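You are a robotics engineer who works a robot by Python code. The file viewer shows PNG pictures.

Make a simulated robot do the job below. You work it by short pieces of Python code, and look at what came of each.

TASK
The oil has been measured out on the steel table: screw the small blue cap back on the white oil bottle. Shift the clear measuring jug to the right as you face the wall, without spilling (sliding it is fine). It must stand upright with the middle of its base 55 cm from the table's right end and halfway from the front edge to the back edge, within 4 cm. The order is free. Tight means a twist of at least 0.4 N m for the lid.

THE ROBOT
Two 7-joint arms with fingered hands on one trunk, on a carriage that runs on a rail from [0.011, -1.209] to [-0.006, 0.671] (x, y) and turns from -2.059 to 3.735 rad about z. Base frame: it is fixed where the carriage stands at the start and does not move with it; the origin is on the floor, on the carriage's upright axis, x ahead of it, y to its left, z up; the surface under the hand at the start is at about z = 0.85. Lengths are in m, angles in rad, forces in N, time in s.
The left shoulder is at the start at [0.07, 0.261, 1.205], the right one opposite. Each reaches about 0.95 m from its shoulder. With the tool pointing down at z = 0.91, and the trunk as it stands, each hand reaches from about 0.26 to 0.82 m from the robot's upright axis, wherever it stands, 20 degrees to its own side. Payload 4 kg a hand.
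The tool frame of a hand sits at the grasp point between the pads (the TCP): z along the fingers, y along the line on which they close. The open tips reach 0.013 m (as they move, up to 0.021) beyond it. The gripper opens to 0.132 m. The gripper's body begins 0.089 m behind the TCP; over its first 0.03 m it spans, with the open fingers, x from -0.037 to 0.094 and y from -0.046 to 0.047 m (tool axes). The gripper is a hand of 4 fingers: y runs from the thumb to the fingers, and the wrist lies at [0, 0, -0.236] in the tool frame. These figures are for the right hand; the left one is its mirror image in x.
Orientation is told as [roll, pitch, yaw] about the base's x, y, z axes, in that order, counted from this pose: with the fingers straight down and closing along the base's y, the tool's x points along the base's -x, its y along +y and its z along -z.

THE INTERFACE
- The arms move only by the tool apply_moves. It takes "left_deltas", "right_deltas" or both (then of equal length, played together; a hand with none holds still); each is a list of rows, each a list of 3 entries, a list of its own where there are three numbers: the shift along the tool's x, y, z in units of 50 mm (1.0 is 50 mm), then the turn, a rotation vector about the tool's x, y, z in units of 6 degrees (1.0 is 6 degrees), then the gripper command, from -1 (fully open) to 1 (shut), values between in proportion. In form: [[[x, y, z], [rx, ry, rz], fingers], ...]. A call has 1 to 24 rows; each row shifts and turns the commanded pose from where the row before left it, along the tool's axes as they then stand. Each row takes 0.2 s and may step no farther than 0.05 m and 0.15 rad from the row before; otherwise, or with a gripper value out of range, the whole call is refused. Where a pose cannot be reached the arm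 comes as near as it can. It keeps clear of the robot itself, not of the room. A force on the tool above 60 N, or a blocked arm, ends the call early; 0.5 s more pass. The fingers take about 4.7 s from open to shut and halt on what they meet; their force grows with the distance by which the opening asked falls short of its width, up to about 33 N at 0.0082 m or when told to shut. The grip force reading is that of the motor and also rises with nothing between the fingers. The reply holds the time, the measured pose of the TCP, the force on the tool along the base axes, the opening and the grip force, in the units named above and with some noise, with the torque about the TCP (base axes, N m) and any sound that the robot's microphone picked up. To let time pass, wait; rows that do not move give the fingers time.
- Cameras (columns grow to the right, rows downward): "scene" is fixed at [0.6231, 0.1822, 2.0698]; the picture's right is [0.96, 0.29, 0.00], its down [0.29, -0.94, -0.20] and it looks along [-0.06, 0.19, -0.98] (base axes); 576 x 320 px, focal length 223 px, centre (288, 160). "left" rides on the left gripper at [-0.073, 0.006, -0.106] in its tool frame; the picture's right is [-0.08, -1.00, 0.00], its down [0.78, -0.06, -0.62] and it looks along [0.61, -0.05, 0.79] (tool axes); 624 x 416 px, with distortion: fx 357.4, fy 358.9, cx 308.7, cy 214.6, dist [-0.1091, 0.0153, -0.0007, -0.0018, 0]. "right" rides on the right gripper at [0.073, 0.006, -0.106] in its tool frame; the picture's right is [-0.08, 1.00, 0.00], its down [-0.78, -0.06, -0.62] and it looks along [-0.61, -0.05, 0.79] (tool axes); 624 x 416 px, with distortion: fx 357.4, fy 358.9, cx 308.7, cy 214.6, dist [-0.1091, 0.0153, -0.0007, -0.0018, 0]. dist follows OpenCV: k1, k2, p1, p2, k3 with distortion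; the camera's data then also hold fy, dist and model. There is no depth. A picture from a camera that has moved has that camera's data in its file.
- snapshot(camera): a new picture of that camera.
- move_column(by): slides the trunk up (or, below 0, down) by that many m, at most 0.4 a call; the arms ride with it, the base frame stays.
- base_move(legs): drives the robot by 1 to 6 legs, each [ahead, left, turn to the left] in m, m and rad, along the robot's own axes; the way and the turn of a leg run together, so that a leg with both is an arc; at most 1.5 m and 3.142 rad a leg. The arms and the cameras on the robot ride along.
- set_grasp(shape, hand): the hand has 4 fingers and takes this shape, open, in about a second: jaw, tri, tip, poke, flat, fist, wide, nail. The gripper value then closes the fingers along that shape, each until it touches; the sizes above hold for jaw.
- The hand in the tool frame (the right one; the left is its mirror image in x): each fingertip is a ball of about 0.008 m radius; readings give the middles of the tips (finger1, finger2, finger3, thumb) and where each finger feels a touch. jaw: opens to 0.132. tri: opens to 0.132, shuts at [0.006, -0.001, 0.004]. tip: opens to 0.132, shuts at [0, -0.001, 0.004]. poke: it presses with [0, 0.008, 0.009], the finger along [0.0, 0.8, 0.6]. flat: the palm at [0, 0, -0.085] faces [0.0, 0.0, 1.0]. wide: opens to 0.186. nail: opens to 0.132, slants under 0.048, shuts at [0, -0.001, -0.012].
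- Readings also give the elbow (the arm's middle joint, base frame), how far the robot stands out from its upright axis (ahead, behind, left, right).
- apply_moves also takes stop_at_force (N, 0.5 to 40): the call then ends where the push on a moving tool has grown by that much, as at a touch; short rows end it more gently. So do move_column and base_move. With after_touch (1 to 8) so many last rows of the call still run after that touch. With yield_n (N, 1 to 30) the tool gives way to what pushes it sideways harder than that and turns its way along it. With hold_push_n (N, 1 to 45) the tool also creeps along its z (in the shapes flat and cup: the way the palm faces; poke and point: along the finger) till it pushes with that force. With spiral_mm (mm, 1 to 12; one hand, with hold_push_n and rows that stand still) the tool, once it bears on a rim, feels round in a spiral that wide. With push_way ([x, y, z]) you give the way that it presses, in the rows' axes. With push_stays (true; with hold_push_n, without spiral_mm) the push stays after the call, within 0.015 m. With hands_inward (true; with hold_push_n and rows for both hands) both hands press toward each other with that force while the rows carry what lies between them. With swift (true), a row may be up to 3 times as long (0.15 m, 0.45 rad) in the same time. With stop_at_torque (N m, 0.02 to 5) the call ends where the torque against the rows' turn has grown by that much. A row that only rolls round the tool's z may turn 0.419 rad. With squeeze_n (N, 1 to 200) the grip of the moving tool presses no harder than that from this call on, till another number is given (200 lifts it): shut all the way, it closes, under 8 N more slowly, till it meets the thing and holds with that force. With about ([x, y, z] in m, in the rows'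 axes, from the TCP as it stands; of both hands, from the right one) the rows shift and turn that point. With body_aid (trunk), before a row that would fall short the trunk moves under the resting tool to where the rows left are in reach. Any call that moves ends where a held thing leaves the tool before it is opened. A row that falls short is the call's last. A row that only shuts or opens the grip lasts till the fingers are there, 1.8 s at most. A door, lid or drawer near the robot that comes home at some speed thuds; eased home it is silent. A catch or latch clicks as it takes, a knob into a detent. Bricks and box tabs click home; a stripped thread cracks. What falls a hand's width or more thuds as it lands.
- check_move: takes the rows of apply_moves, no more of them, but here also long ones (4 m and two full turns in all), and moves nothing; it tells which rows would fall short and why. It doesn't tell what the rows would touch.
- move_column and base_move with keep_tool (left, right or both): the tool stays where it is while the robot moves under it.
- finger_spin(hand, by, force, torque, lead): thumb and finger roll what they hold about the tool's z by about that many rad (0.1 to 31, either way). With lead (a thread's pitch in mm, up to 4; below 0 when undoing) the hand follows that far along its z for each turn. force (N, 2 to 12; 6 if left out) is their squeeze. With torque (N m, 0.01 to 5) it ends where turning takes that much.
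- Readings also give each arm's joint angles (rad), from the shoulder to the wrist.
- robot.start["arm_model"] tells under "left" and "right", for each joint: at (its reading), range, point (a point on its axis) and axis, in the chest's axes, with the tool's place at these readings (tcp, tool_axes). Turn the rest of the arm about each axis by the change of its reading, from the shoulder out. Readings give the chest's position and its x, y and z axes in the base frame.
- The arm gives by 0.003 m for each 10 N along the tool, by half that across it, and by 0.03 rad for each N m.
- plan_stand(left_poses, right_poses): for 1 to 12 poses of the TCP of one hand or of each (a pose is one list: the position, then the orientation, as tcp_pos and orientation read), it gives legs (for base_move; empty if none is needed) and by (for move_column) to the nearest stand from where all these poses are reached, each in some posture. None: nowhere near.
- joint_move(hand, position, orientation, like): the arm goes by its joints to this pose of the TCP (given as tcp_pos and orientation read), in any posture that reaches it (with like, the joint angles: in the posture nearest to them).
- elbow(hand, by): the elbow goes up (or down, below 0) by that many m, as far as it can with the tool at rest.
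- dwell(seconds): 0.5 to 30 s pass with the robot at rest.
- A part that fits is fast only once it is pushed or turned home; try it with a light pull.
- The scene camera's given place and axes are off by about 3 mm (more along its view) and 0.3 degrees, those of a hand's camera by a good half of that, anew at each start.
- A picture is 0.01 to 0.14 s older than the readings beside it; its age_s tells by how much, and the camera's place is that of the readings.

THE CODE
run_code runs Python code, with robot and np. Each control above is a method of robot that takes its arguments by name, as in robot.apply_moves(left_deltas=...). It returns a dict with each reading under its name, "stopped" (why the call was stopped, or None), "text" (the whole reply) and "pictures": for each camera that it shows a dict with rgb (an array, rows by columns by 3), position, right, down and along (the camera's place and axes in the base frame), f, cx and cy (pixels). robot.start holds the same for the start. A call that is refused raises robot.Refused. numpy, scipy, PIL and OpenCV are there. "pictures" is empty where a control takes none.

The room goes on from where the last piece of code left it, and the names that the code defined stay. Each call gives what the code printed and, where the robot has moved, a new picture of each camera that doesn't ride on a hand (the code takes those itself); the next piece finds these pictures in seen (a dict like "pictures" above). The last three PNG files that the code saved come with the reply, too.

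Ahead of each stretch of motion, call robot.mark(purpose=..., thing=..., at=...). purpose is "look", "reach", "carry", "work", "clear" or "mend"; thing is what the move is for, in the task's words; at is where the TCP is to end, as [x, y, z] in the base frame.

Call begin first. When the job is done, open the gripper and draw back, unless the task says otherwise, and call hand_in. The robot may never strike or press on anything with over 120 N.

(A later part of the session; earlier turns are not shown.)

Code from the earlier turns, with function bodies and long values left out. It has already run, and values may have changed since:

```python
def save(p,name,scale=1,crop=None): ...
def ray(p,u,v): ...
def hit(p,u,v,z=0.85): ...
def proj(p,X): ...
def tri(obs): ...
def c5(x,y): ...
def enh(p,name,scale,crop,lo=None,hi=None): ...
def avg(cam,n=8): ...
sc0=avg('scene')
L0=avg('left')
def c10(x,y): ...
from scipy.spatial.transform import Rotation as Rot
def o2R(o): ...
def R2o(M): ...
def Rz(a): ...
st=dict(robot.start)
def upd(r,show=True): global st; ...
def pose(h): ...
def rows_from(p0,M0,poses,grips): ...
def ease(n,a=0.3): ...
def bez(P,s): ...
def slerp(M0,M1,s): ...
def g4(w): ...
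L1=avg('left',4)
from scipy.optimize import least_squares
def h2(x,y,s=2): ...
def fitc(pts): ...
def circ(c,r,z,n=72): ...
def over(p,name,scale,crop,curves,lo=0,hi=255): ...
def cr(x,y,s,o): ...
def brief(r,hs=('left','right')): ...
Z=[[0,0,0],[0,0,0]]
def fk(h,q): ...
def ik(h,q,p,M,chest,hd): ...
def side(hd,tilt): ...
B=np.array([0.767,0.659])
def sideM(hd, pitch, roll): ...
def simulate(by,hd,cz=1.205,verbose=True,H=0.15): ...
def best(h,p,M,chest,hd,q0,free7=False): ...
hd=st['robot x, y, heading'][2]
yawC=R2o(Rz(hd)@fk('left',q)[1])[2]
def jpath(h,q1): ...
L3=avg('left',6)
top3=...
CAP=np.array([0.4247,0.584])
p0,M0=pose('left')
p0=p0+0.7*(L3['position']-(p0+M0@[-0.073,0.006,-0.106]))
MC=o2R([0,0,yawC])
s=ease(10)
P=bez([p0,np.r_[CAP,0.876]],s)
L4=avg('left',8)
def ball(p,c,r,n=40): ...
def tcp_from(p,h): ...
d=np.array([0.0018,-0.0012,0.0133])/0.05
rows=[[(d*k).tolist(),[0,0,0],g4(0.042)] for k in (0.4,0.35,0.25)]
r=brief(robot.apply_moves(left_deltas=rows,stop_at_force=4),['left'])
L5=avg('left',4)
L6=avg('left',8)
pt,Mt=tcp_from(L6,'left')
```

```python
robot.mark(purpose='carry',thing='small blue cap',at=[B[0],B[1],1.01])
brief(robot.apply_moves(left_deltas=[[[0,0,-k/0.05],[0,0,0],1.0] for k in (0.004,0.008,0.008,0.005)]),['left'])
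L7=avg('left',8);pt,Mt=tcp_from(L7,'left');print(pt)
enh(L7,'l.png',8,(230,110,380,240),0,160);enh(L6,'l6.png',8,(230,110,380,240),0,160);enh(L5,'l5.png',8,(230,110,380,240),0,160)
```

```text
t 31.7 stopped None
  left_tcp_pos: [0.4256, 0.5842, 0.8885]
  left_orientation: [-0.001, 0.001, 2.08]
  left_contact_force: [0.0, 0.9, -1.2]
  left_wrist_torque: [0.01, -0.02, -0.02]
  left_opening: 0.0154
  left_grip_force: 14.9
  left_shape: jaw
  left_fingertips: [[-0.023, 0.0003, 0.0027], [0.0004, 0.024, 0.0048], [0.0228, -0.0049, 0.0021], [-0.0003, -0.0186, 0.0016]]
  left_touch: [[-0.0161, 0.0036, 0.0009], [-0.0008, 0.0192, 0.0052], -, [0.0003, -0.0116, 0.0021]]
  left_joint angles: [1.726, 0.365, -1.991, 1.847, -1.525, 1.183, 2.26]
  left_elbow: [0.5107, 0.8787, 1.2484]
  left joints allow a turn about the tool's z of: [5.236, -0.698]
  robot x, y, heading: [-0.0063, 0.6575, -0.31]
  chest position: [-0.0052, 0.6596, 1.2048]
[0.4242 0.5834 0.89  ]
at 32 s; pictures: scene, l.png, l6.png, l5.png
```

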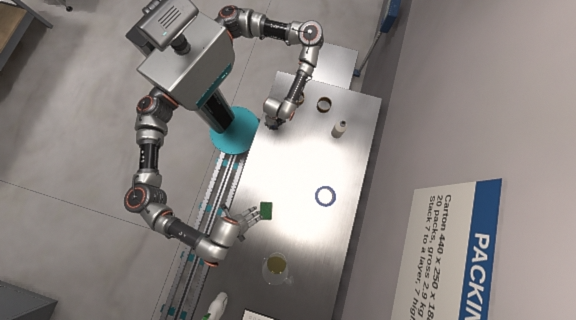

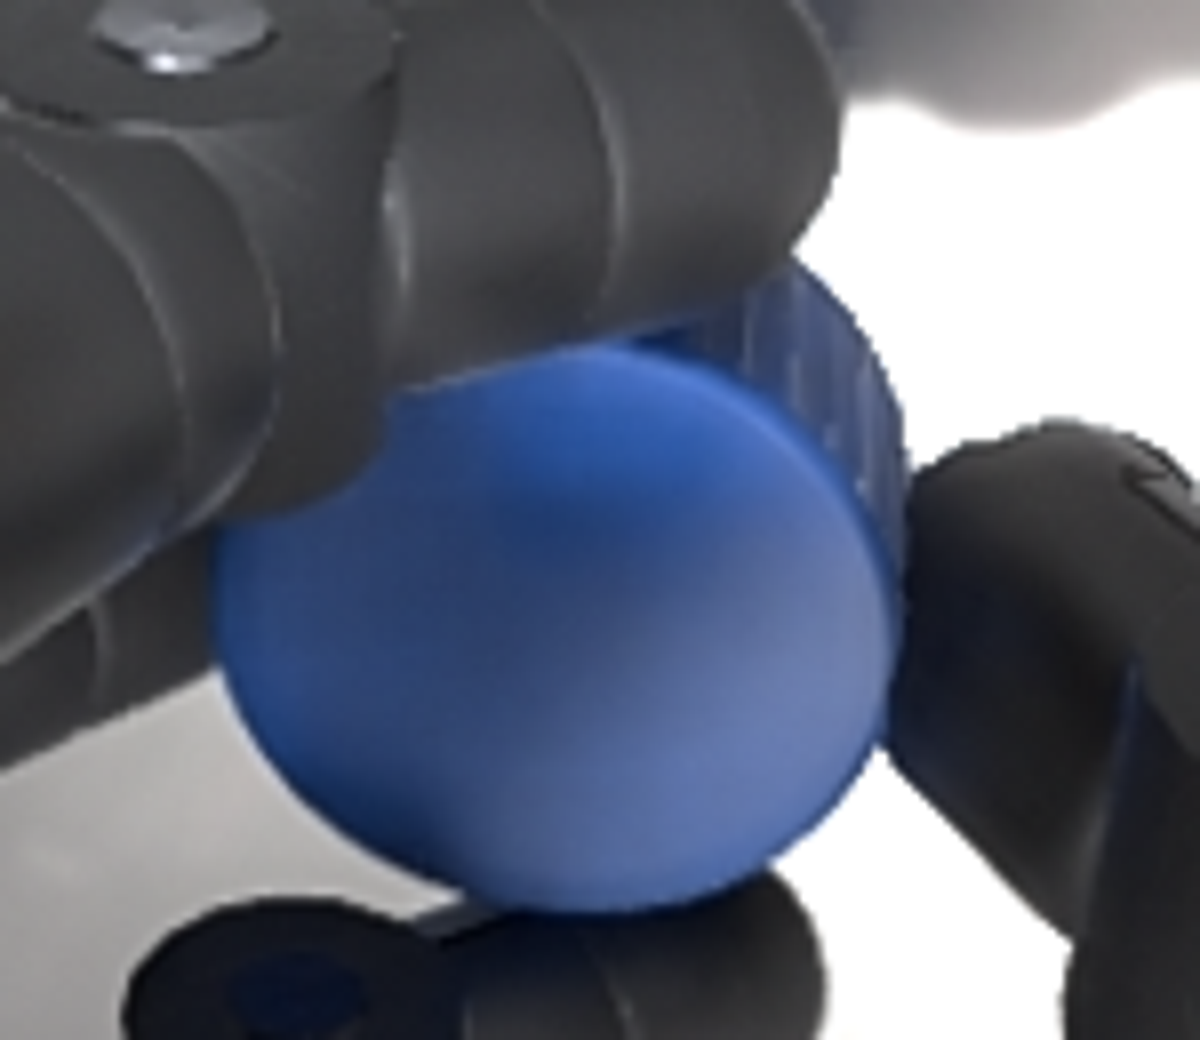

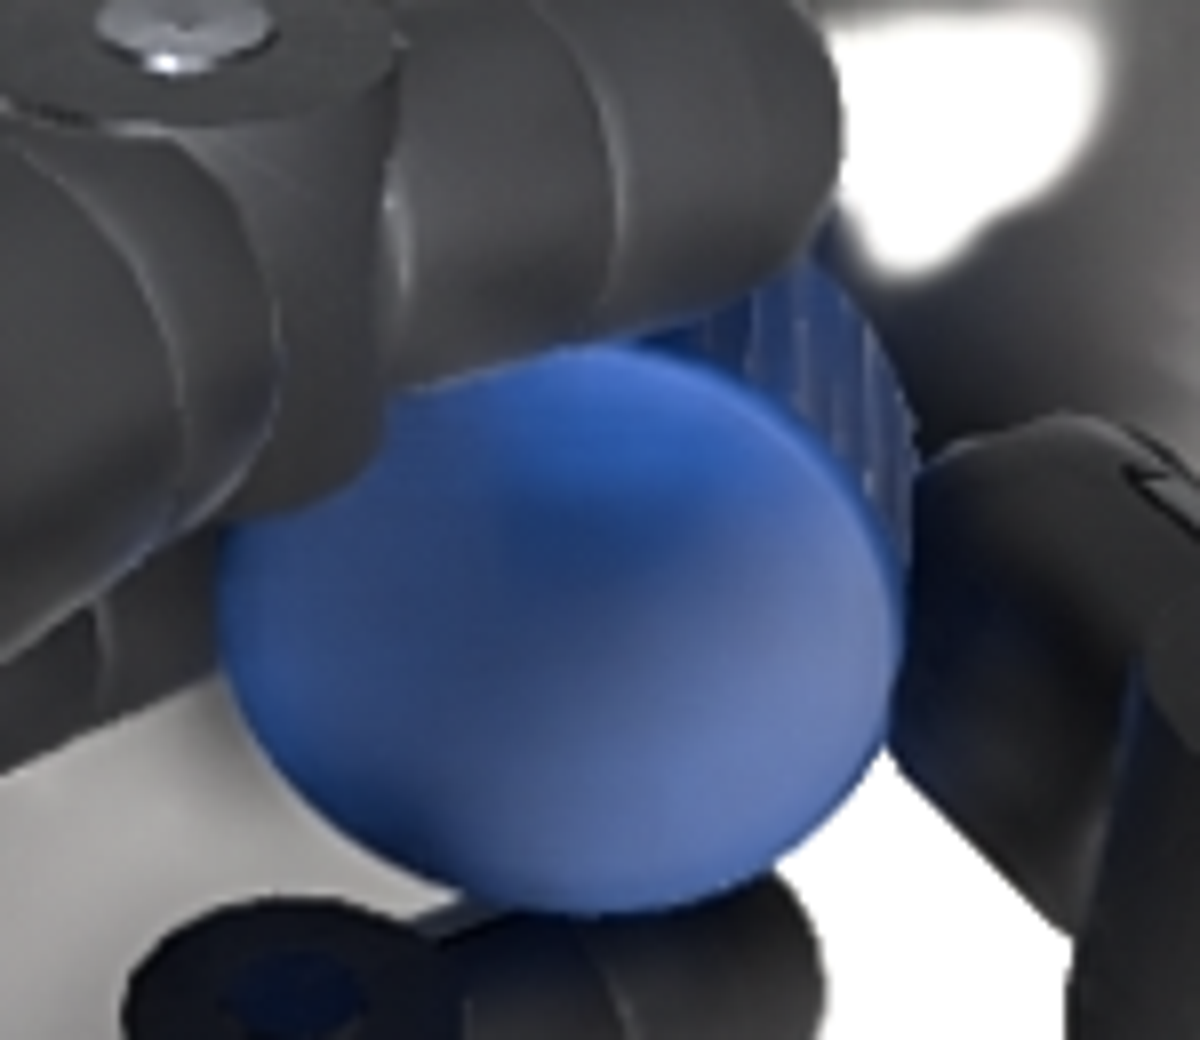

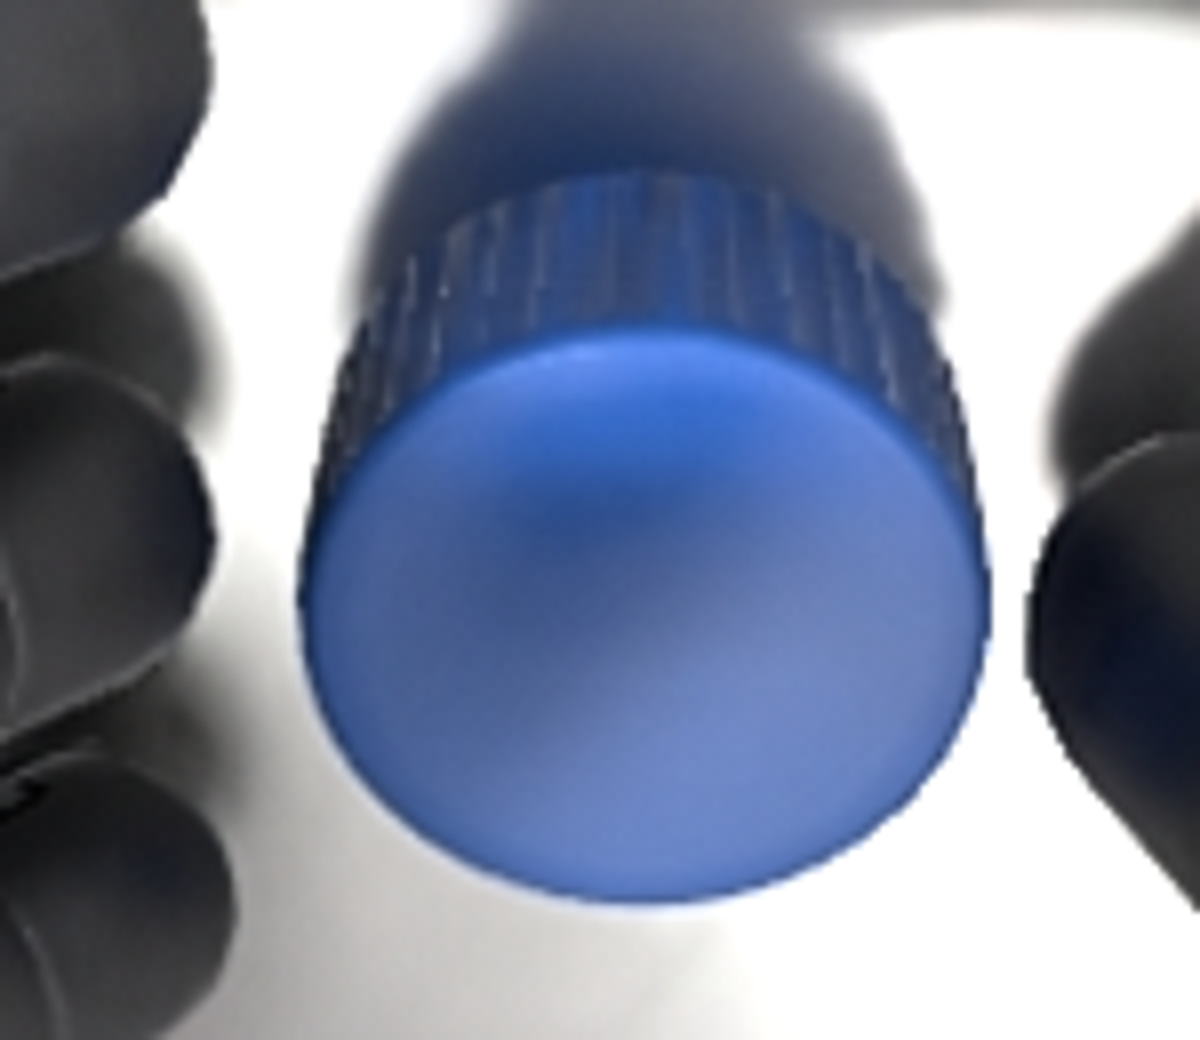

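```python
def toolcam(p,h):
    pt,Mt=tcp_from(p,h);q=dict(p)
    q['position']=Mt.T@(p['position']-pt)
    for k in ('right','down','along'): q[k]=Mt.T@p[k]
    return q
LT=toolcam(L7,'left');print({k:LT[k] for k in ('position','right','down','along')})
def wi(p): q=dict(LT);q['rgb']=p['rgb'];return q
def circ3(c,n,r,N=72):
    n=n/np.linalg.norm(n);a=np.cross([0,1,0.],n);a/=np.linalg.norm(a);b=np.cross(n,a);t=np.linspace(0,2*np.pi,N)
    return c+r*(np.outer(np.cos(t),a)+np.outer(np.sin(t),b))
def rad_res(cam,pts,c,n,r):
    out=[]
    for u,v in pts:
        o,d=ray(cam,u,v);X=o+d*((c-o)@n)/(d@n);out.append(np.linalg.norm(X-c)-r)
    return np.array(out)*1000
C8=lambda L:[cr(x,y,8,(230,110)) for x,y in L]
t5=C8([(298,600),(335,735),(440,850),(640,906),(800,872),(920,785),(992,610),(640,323),(800,362),(480,358)]);b5=C8([(640,170),(500,200),(410,262),(790,197),(880,258)])
def f(x): n=np.array([0,0,1.]);return np.r_[rad_res(LT,t5,x[:3],n,x[3]),rad_res(LT,b5,np.r_[x[:2],0.0147],n,x[3]+0.0002)]
r=least_squares(f,[0,0,0,0.0158]);print(r.x,r.fun.round(2));rc=r.x[3];hc=0.0147-r.x[2]
t7=C8([(212,590),(222,680),(280,785),(370,855),(470,897),(600,913),(720,890),(810,830),(875,745),(903,630),(620,340),(740,375)]);b7=C8([(795,255),(850,310),(890,375),(908,450)])
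def fitcap(t,b,x0=(0,0.003,0,0,0)):
    def f(x):
        n=np.r_[x[3:5],1];n/=np.linalg.norm(n);return np.r_[rad_res(LT,t,x[:3],n,rc),rad_res(LT,b,x[:3]+hc*n,n,rc+0.0002)]
    r=least_squares(f,x0);print(r.x,r.fun.round(2));n=np.r_[r.x[3:5],1];return r.x[:3],n/np.linalg.norm(n)
ct,nc=fitcap(t7,b7)
over(wi(L7),'l.png',8,(230,110,380,240),[circ3(ct,nc,rc),circ3(ct+hc*nc,nc,rc)],0,160)
```

```text
{'position': array([-0.073,  0.006, -0.106]), 'right': array([-0.0793, -0.9969, -0.0015]), 'down': array([ 0.7847, -0.0615, -0.6169]), 'along': array([ 0.6148, -0.0501,  0.7871])}
[-0.0017 -0.0004  0.      0.0154] [ 0.09 -0.2   0.1   0.14 -0.04 -0.15  0.06  0.13 -0.25  0.14 -0.03 -0.04 -0.15  0.13  0.06]
[-0.0017  0.0037 -0.0007  0.009  -0.079 ] [-0.06  0.05  0.15 -0.06 -0.1   0.01  0.15 -0.13 -0.15  0.03 -0.22  0.26 -0.1  -0.03  0.1   0.1 ]
at 32 s; pictures: l.png
```

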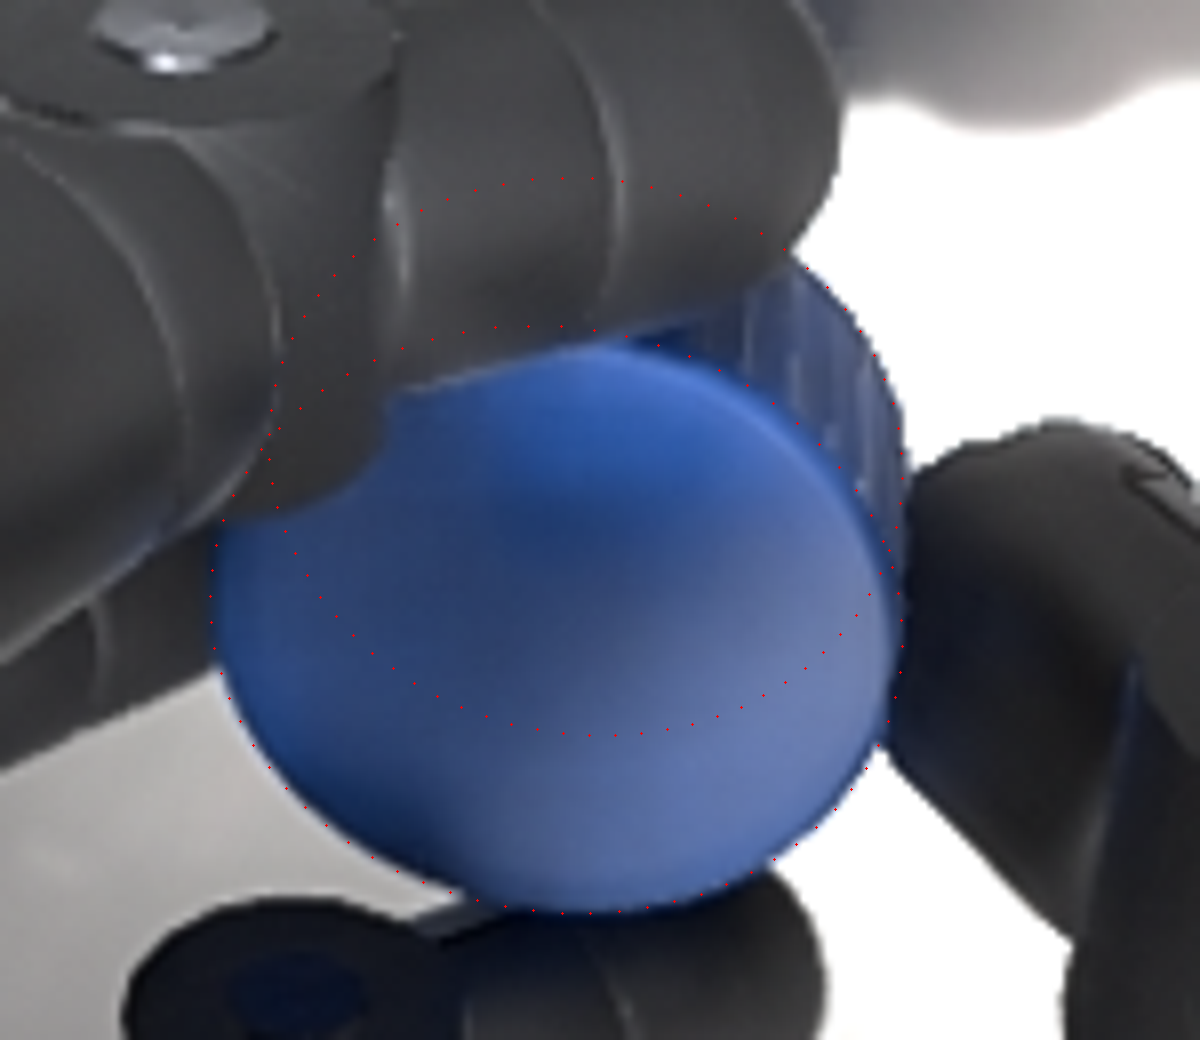

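```python
# hand tilt that makes the cap axis vertical
def align(n):
    ax=np.cross(n,[0,0,1.]);return Rot.from_rotvec(ax/np.linalg.norm(ax)*np.arccos(n[2])).as_matrix()
A=align(nc);print(o2R([0,0,3.0])@A@nc)
pl,Ml=tcp_from(L7,'left');pr,Mr=pose('right')
n=20;s=ease(n,0.2)
VL=np.array([0.755,0.627,1.075])
PL=bez([pl,pl+[0,0,0.17],[0.55,0.60,1.09],VL],s)
ML=[o2R([0,0,2.08+(3.05-2.08)*k])@a for k,a in zip(s,slerp(np.eye(3),A,s))]
H=0.72;yr=st['right_orientation'][2];roll0=np.pi+H-yr
PR=bez([pr,[0.50,0.18,1.10],[0.53,0.33,1.075]],s)
MR=[sideM(H,np.pi/2-0.35*k**2,roll0-2.35*k) for k in s]
rl=rows_from(pl,Ml,list(zip(PL,ML)),1.0);rr=rows_from(pr,Mr,list(zip(PR,MR)),-0.18)
print(max(np.linalg.norm(r[1]) for r in rr)*np.radians(6),max(np.linalg.norm(r[0]) for r in rl))
print(robot.check_move(left_deltas=rl,right_deltas=rr)['text'])
chest=np.array(st['chest position'])
q=st['right_joint angles']
for p,M in zip(PR,MR): q,e,el,wr=ik('right',q,p,M,chest,hd)
print(q,el,wr)
Mf=side(H,0.15);G=np.r_[B,0.912]-0.005*Mf[:,2]
r=best('right',G,Mf,chest,hd,np.array([1.4,0,-1.8,0.8,-1.5,-0.3,-1.3]));print(r)
qq=r[0]
for k in np.linspace(0,1,8): qq,e,el,wr=ik('right',qq,G+k*(-0.14*Mf[:,2]+[0,0,0.045]),Mf,chest,hd)
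print(qq,e,el,wr)
sv=st['right_joint angles'];st['right_joint angles']=q;jpath('right',qq);st['right_joint angles']=sv
```

```text
[-0. -0. -1.]
0.14125855422598646 0.5192650245886025
every row is in reach
left fingertips at the last pose, as now bent (base frame): [[0.734, 0.628, 1.07], [0.755, 0.603, 1.069], [0.78, 0.629, 1.07], [0.759, 0.646, 1.069]]
right fingertips at the last pose, as now bent (base frame): [[0.454, 0.3, 1.047], [0.45, 0.322, 1.051], [0.446, 0.344, 1.055], [0.61, 0.337, 1.101]]
[ 1.627   0.7053 -1.4124  1.5198 -1.4654  1.4251  0.3869] [0.2038 0.0896 1.2268] [0.4692 0.2766 1.297 ]
(array([ 1.3358, -0.1038, -1.9098,  0.6919, -2.2397, -0.3065, -0.8674]), np.float64(0.0), np.float64(0.3), array([0.3407, 0.3461, 1.1091]))
[ 1.2284  0.4138 -1.541   1.426  -2.0934 -0.0005 -1.3445] 1.4353346275645961e-06 [0.2625 0.1725 1.087 ] [0.4835 0.4105 1.014 ]
0.0 [0.53  0.33  1.075] [ 0.2578  0.2261 -0.9394] el [0.2038 0.0896 1.2268] wr [0.4692 0.2766 1.297 ]
0.12 [0.5693 0.3515 1.0508] [ 0.3764  0.2543 -0.8909] el [0.2154 0.0977 1.2113] wr [0.4804 0.2914 1.2613]
0.25 [0.6036 0.3749 1.0302] [ 0.4856  0.2882 -0.8253] el [0.2258 0.1065 1.1949] wr [0.4889 0.3069 1.2252]
0.38 [0.632  0.4008 1.0133] [ 0.5816  0.3301 -0.7435] el [0.2351 0.1159 1.1779] wr [0.4946 0.3229 1.189 ]
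0.5 [0.6537 0.4295 1.    ] [ 0.6607  0.3812 -0.6466] el [0.2432 0.126  1.1604] wr [0.4976 0.3394 1.1529]
0.62 [0.6679 0.4607 0.9903] [ 0.7193  0.4412 -0.5366] el [0.25   0.1367 1.1424] wr [0.4979 0.3565 1.1171]
0.75 [0.6738 0.4942 0.9837] [ 0.7541  0.5086 -0.4154] el [0.2555 0.148  1.124 ] wr [0.4956 0.374  1.0819]
0.88 [0.671  0.5291 0.9799] [ 0.7627  0.5803 -0.2855] el [0.2597 0.1599 1.1055] wr [0.4908 0.392  1.0474]
1.0 [0.6592 0.5645 0.9787] [ 0.7434  0.652  -0.1494] el [0.2625 0.1725 1.087 ] wr [0.4835 0.4105 1.014 ]
at 32 s; pictures: scene
```

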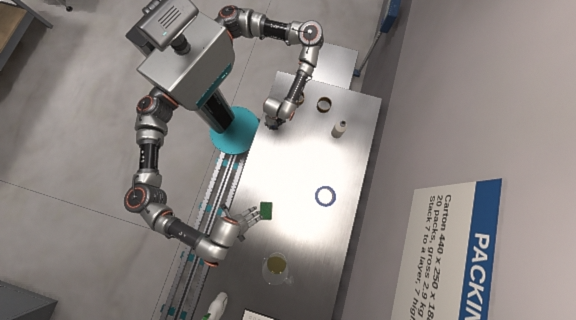

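```python
robot.mark(purpose='carry',thing='small blue cap',at=VL.tolist())
brief(robot.apply_moves(left_deltas=rl,right_deltas=rr))
L8=avg('left',12);R8=avg('right',6)
save(L8,'l.png',2);save(R8,'r.png',2)
```

```text
t 36.3 stopped None
  left_tcp_pos: [0.7573, 0.6264, 1.0697]
  left_orientation: [0.078, -0.009, 3.044]
  left_contact_force: [-0.5, 0.5, -0.2]
  left_wrist_torque: [0.05, 0.01, 0.01]
  left_opening: 0.0117
  left_grip_force: 15.0
  left_shape: jaw
  left_fingertips: [[-0.0236, 0.0009, 0.0041], [0.0003, 0.0239, 0.0056], [0.0224, -0.0053, 0.002], [0.0005, -0.0191, 0.0029]]
  left_touch: [[-0.0169, 0.0041, 0.0021], [0.0009, 0.0185, 0.0052], -, [0.0006, -0.0125, 0.0037]]
  left_joint angles: [1.808, 0.302, -1.925, 0.611, -1.14, 1.571, 2.059]
  left_elbow: [0.5057, 0.86, 1.2777]
  right_tcp_pos: [0.5286, 0.3314, 1.0753]
  right_orientation: [-0.292, -0.197, 1.729]
  right_contact_force: [0.3, 0.4, 1.0]
  right_wrist_torque: [-0.02, -0.01, 0.01]
  right_opening: 0.1095
  right_grip_force: 0.0
  right_shape: wide
  right_fingertips: [[0.023, 0.063, 0.0057], [-0.0004, 0.0635, 0.0051], [-0.0228, 0.0625, 0.0056], [0.0003, -0.064, 0.0042]]
  right_joint angles: [1.627, 0.707, -1.415, 1.52, -1.461, 1.422, 0.384]
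  right_elbow: [0.2059, 0.0887, 1.2279]
  left joints allow a turn about the tool's z of: [5.061, -0.873]
  right joints allow a turn about the tool's z of: [2.618, -3.316]
  robot x, y, heading: [-0.0063, 0.6575, -0.31]
  chest position: [-0.0052, 0.6599, 1.2054]
at 36 s; pictures: scene, l.png, r.png
```

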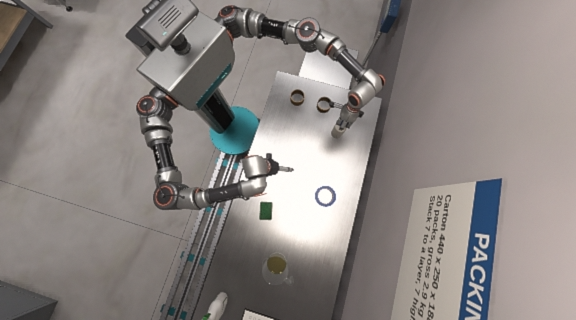

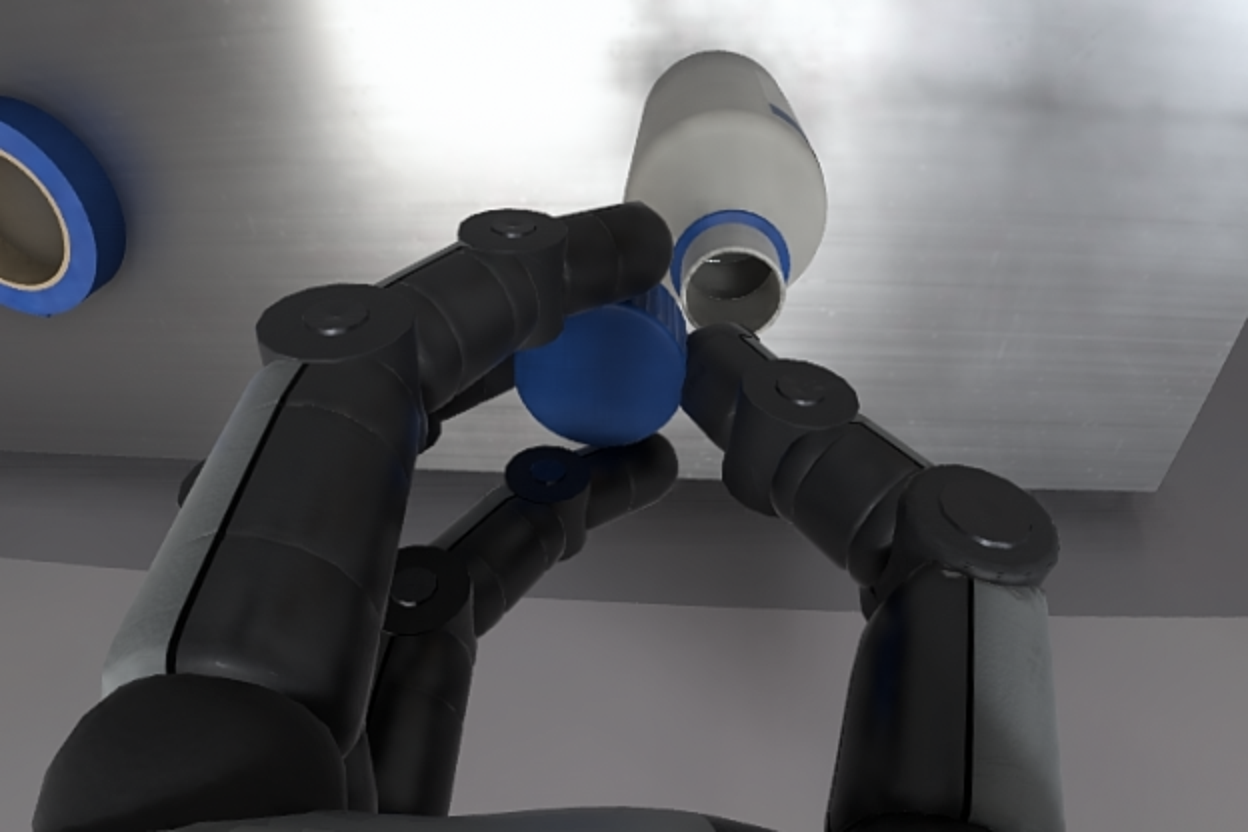

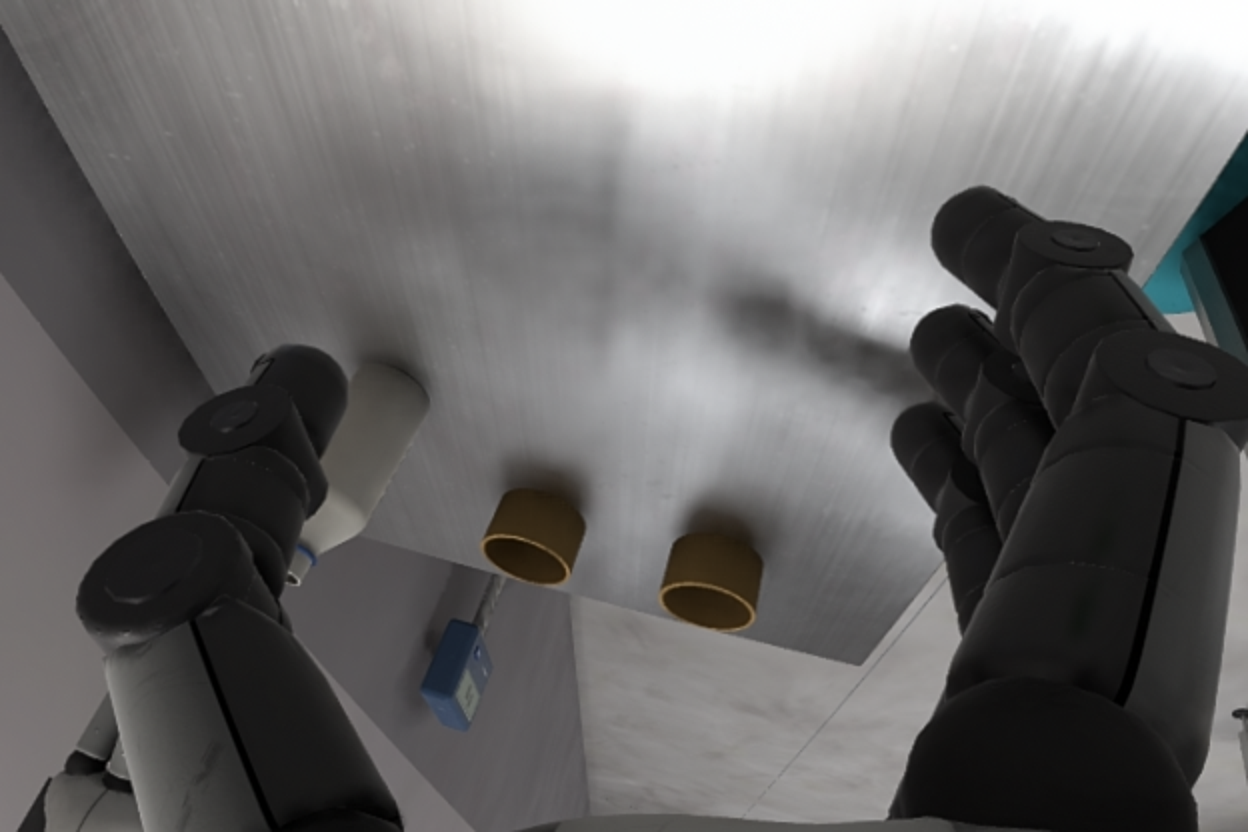

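```python
nk=[(680,292),(690,265),(710,251),(733,246),(760,253),(778,270),(786,294),(778,317),(762,332),(688,320)]
sh=[(625,200),(640,155),(675,123),(725,110),(775,122),(812,155),(827,203),(817,248)]
bs=[(650,92),(668,67),(692,54),(718,50),(745,56),(768,73)]
for z in (1.0,1.005,1.01,1.015,1.02): print('neck',z,fitc([hit(L8,*h2(*p),z) for p in nk]))
for z in (0.95,0.96,0.97): print('sh',z,fitc([hit(L8,*h2(*p),z) for p in sh]))
print('base',fitc([hit(L8,*h2(*p),0.853) for p in bs]))
print(tri([(L8,*h2(733,293)),(sc0,*c10(833,427)),(R8,*h2(287,577))]))
PRE=G-0.14*Mf[:,2]+[0,0,0.045]
qq2,e,el,wr=ik('right',[1.45,0.4,-1.8,1.42,-2.0,-0.2,-1.2],PRE,Mf,chest,hd);print(qq2,e,el)
q=qq2
for p in bez([PRE,G-0.07*Mf[:,2],G],ease(8)): q,e,el,wr=ik('right',q,p,Mf,chest,hd);print(q,round(e,4),el)
```

```text
neck 1.0 (array([0.7741, 0.6535]), np.float64(0.014350482446589955), np.float64(0.0002027487434971006))
neck 1.005 (array([0.7716, 0.653 ]), np.float64(0.01394783142392227), np.float64(0.0001970599459803801))
neck 1.01 (array([0.7691, 0.6526]), np.float64(0.013545180401318826), np.float64(0.00019137114846357734))
neck 1.015 (array([0.7666, 0.6521]), np.float64(0.013142529378648252), np.float64(0.00018568235094687492))
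neck 1.02 (array([0.7642, 0.6517]), np.float64(0.012739878356069764), np.float64(0.00017999355343005976))
sh 0.95 (array([0.77  , 0.6532]), np.float64(0.03323956780055626), np.float64(0.0002809056440513275))
sh 0.96 (array([0.7663, 0.6525]), np.float64(0.031782969737420966), np.float64(0.0002685960189833251))
sh 0.97 (array([0.7626, 0.6519]), np.float64(0.030326371674281746), np.float64(0.0002562863939153635))
base (array([0.7656, 0.6527]), np.float64(0.031185038067279687), np.float64(0.00014817983466819713))
(array([0.765 , 0.6537, 1.0145]), [array([ 2.9, -2. ]), array([-0.2,  0.1]), array([-1.7, -0.3])])
[ 1.236   0.4125 -1.5751  1.4127 -1.9472 -0.0325 -1.4792] 3.848712926773229e-06 [0.2633 0.1727 1.0884]
[ 1.2455  0.3924 -1.5981  1.3852 -1.9496 -0.0515 -1.4646] 0.0 [0.2684 0.1786 1.0902]
[ 1.269   0.3372 -1.656   1.3104 -1.9583 -0.099  -1.4204] 0.0 [0.2816 0.1951 1.0947]
[ 1.294   0.2649 -1.7215  1.2135 -1.9754 -0.1517 -1.3544] 0.0 [0.2968 0.2177 1.0998]
[ 1.3156  0.186  -1.784   1.1073 -1.9984 -0.2004 -1.2752] 0.0 [0.3111 0.2434 1.1046]
[ 1.3341  0.0998 -1.8464  0.9898 -2.0264 -0.2462 -1.1816] 0.0 [0.3238 0.2726 1.1089]
[ 1.3492  0.0049 -1.9123  0.8574 -2.0605 -0.2904 -1.0698] 0.0 [0.3344 0.3057 1.1127]
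[ 1.3575 -0.0824 -1.9726  0.7314 -2.0966 -0.3272 -0.9579] 0.0 [0.3409 0.337  1.1148]
[ 1.359  -0.1188 -1.9978  0.6772 -2.1138 -0.3417 -0.9083] 0.0 [0.3427 0.3501 1.1151]
at 36 s; pictures: none, as the robot has not moved
```

```python
B=np.array([0.7665,0.6532]);G=np.r_[B,0.912]-0.004*Mf[:,2];PRE=G-0.13*Mf[:,2]+[0,0,0.04]
robot.mark(purpose='reach',thing='white oil bottle',at=G.tolist())
brief(robot.joint_move(hand='right',position=PRE.tolist(),orientation=R2o(Mf).tolist(),like=[1.33,0.39,-1.75,1.39,-1.95,-0.13,-1.35]))
R9=avg('right',8);save(R9,'r.png',2)
```

```text
t 38.8 stopped None
  left_tcp_pos: [0.7572, 0.6259, 1.0702]
  left_orientation: [0.076, -0.007, 3.044]
  left_contact_force: [-0.4, 0.2, 0.0]
  left_wrist_torque: [0.01, -0.02, -0.02]
  left_opening: 0.0117
  left_grip_force: 15.1
  left_shape: jaw
  left_fingertips: [[-0.0236, 0.0009, 0.0041], [0.0003, 0.0239, 0.0056], [0.0224, -0.0053, 0.002], [0.0005, -0.0191, 0.0029]]
  left_touch: [[-0.0155, 0.0041, 0.0016], [-0.0004, 0.0188, 0.0044], -, [0.0002, -0.0121, 0.0029]]
  left_joint angles: [1.801, 0.304, -1.899, 0.609, -1.164, 1.578, 2.063]
  left_elbow: [0.5091, 0.8591, 1.2795]
  right_tcp_pos: [0.6679, 0.5657, 0.9716]
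  right_orientation: [0.007, 1.421, -2.421]
  right_contact_force: [0.0, -0.1, -0.2]
  right_wrist_torque: [-0.01, -0.02, -0.03]
  right_opening: 0.1095
  right_grip_force: 0.1
  right_shape: wide
  right_fingertips: [[0.023, 0.063, 0.0057], [-0.0004, 0.0635, 0.0051], [-0.0228, 0.0625, 0.0056], [0.0001, -0.0648, 0.0047]]
  right_joint angles: [1.26, 0.387, -1.621, 1.368, -1.965, -0.07, -1.431]
  right_elbow: [0.2683, 0.1791, 1.0957]
  robot x, y, heading: [-0.0063, 0.6575, -0.31]
  chest position: [-0.0051, 0.6597, 1.2055]
at 39 s; pictures: scene, r.png
```

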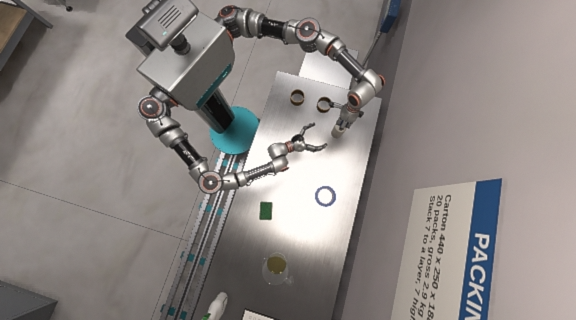

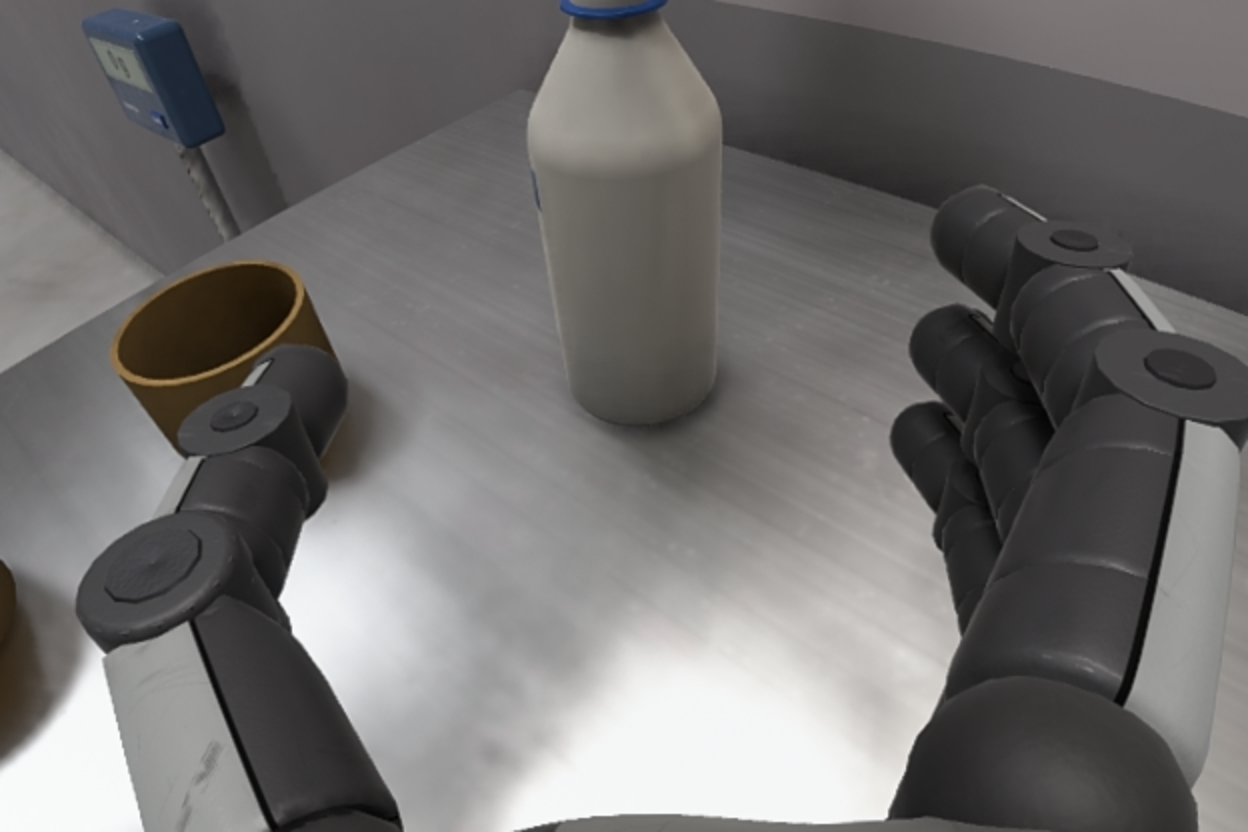

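```python
print('base',fitc([hit(R9,*h2(*p),0.852) for p in [(571,392),(590,413),(615,422),(642,424),(675,417),(702,401),(716,377)]]))
print(proj(R9,np.r_[B,0.96])*2, proj(R9,np.r_[B,0.852])*2)
pr,Mr=tcp_from(R9,'right');print(pr)
s=ease(9)
P=bez([pr,G-0.07*Mf[:,2],G],s)
gr=[-0.18]*5+[-0.1,0.0,0.08,0.12]
rr=rows_from(pr,Mr,[(p,Mf) for p in P],gr)
print(robot.check_move(right_deltas=rr)['text'])
brief(robot.apply_moves(right_deltas=rr),['right'])
R10=avg('right',8);L9=avg('left',8)
over(R10,'r.png',2,(0,0,624,416),[circ(B,0.0315,z) for z in (0.852,0.89,0.912,0.935)]);save(L9,'l.png',2)
print(tcp_from(R10,'right')[0],G)
```

```text
base (array([0.7731, 0.6533]), np.float64(0.03247330770614966), np.float64(0.00018049350484207477))
[[610.4817 133.4102]] [[631.204  377.8169]]
[0.6673 0.565  0.972 ]
every row is in reach
right fingertips at the last pose, as now bent (base frame): [[0.811, 0.61, 0.934], [0.808, 0.608, 0.912], [0.806, 0.607, 0.889], [0.722, 0.703, 0.912]]
t 41.1 stopped None
  right_tcp_pos: [0.7611, 0.6513, 0.9138]
  right_orientation: [0.002, 1.42, -2.412]
  right_contact_force: [-1.2, -0.3, 0.2]
  right_wrist_torque: [0.0, 0.0, -0.01]
  right_opening: 0.0922
  right_grip_force: 0.0
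  right_shape: wide
  right_fingertips: [[0.0235, 0.0518, 0.0051], [-0.0004, 0.0516, 0.0047], [-0.0232, 0.0522, 0.0046], [-0.0002, -0.054, 0.0039]]
  right_joint angles: [1.361, -0.11, -1.997, 0.682, -2.14, -0.349, -0.887]
  right_elbow: [0.34, 0.3491, 1.1171]
  right joints allow a turn about the tool's z of: [3.84, -2.443]
  robot x, y, heading: [-0.0063, 0.6575, -0.312]
  chest position: [-0.0051, 0.6596, 1.2055]
[0.7605 0.6529 0.9136] [0.7635 0.6506 0.9126]
at 41 s; pictures: scene, r.png, l.png
```

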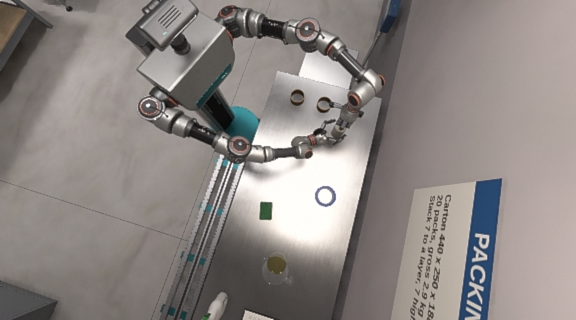

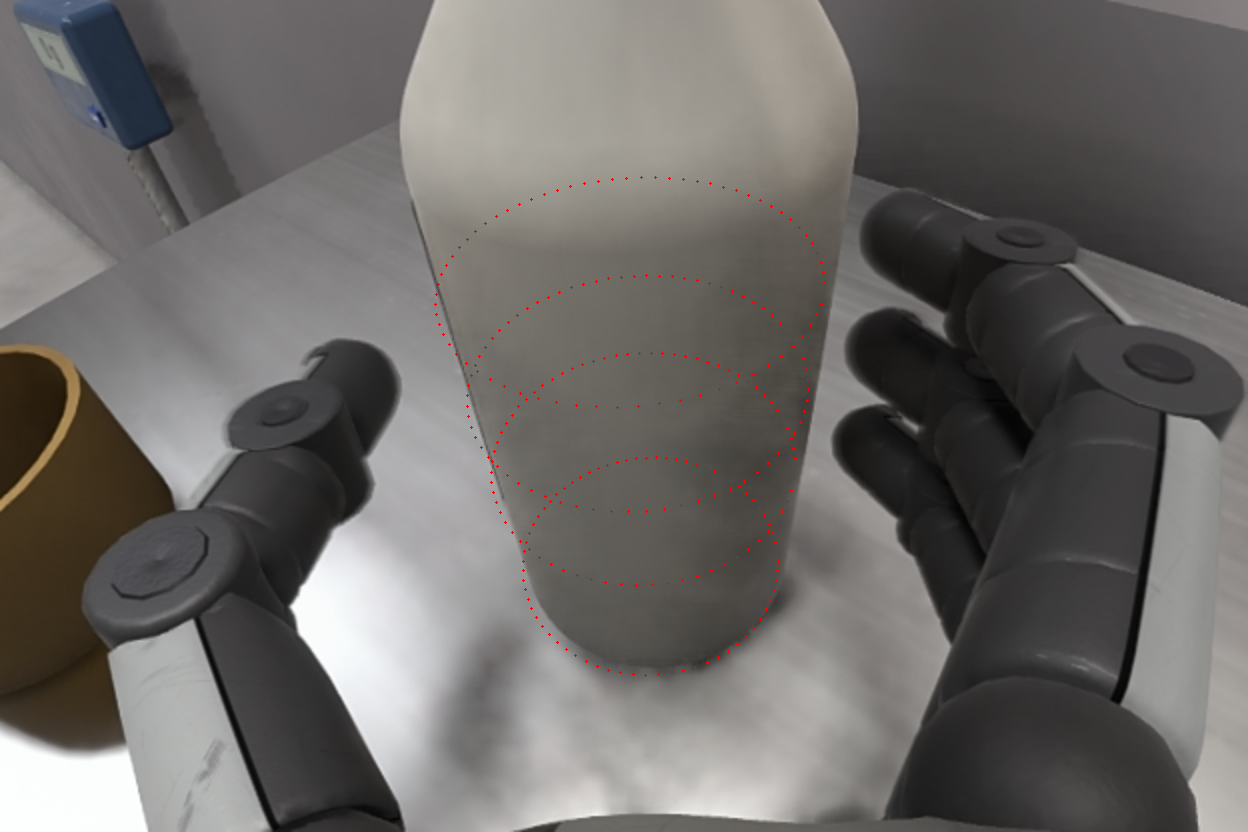

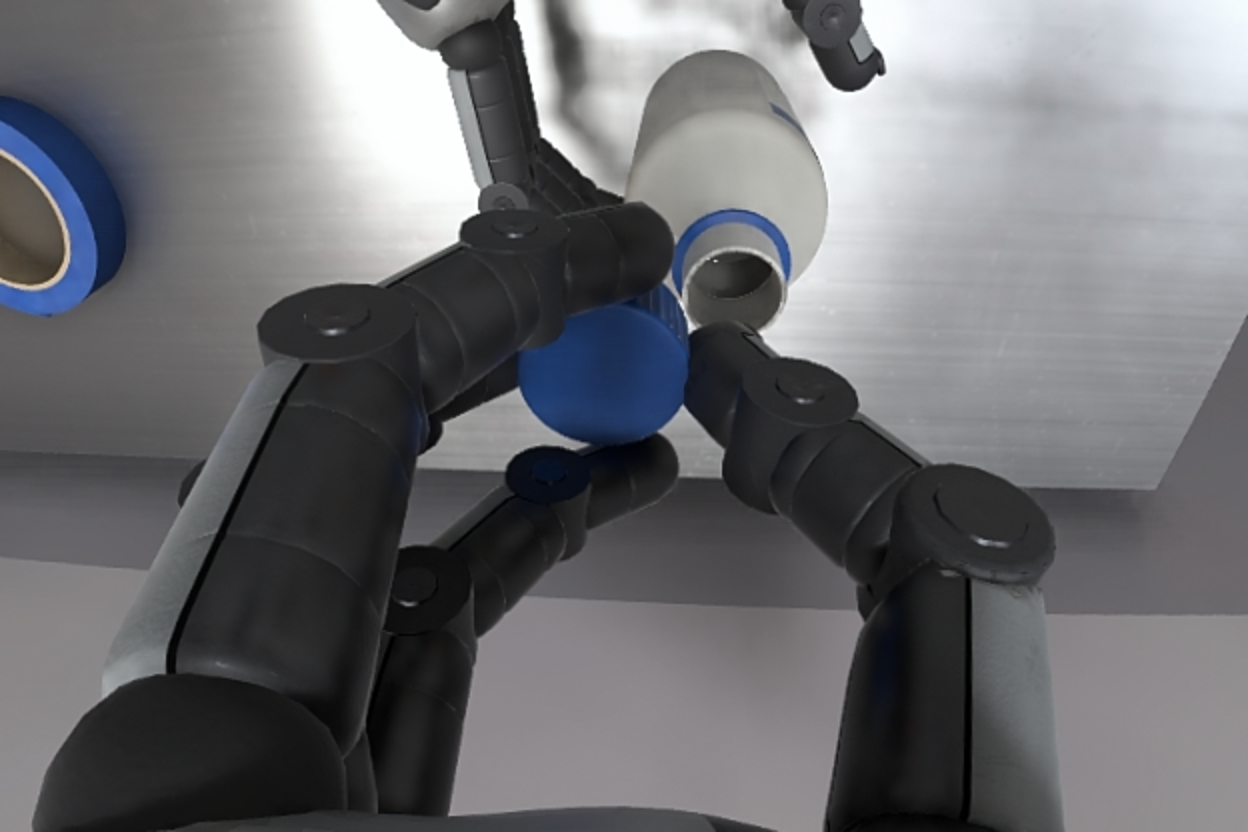

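```python
rr=[[[0,0.0026/0.05,0.0007/0.05],[0,0,0],0.18],[[0,0.0026/0.05,0.0007/0.05],[0,0,0],0.2],Z+[0.6],Z+[0.6]]
brief(robot.apply_moves(right_deltas=rr,squeeze_n=28))
R11=avg('right',8);L10=avg('left',16)
over(R11,'r.png',2,(0,0,624,416),[circ(B,0.0315,z) for z in (0.852,0.89,0.912,0.935)]);save(L10,'l.png',2);enh(L10,'l2.png',8,(240,95,410,235),0,170)
```

```text
t 43.4 stopped None
  left_tcp_pos: [0.7561, 0.6274, 1.0722]
  left_orientation: [0.076, -0.007, 3.044]
  left_contact_force: [0.0, 1.1, -0.3]
  left_mean force: [-0.03, -0.51, 0.04]
  left_wrist_torque: [0.0, -0.02, -0.01]
  left_opening: 0.009
  left_grip_force: 14.9
  left_shape: jaw
  left_fingertips: [[-0.0236, 0.0009, 0.0041], [0.0, 0.0239, 0.0049], [0.0231, -0.0076, 0.0016], [-0.0005, -0.0187, 0.0038]]
  left_touch: [[-0.0162, 0.0028, 0.0014], [-0.0003, 0.0191, 0.0048], -, [-0.0001, -0.0126, 0.0041]]
  left_joint angles: [1.801, 0.304, -1.899, 0.609, -1.164, 1.578, 2.063]
  left_elbow: [0.5067, 0.8541, 1.2836]
  right_tcp_pos: [0.7671, 0.6498, 0.9144]
  right_orientation: [0.002, 1.42, -2.414]
  right_contact_force: [0.1, 0.3, 0.4]
  right_mean force: [-0.46, 0.83, 0.29]
  right_wrist_torque: [-0.01, -0.01, -0.01]
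  right_opening: 0.0554
  right_grip_force: 28.2
  right_shape: wide
  right_fingertips: [[0.0225, 0.034, 0.0048], [0.0002, 0.0354, 0.0042], [-0.0233, 0.0359, 0.0049], [0.0003, -0.0379, 0.0033]]
  right_touch: [[0.0231, 0.0293, 0.0046], [0.0004, 0.0295, 0.0044], [-0.023, 0.0308, 0.0034], [0.0003, -0.0331, 0.0001]]
  right_joint angles: [1.365, -0.126, -2.016, 0.649, -2.154, -0.361, -0.846]
  right_elbow: [0.3455, 0.352, 1.1213]
  right joints allow a turn about the tool's z of: [3.84, -2.443]
  robot x, y, heading: [-0.0063, 0.6575, -0.31]
  chest position: [-0.0052, 0.6597, 1.2055]
at 43 s; pictures: scene, r.png, l.png, l2.png
```

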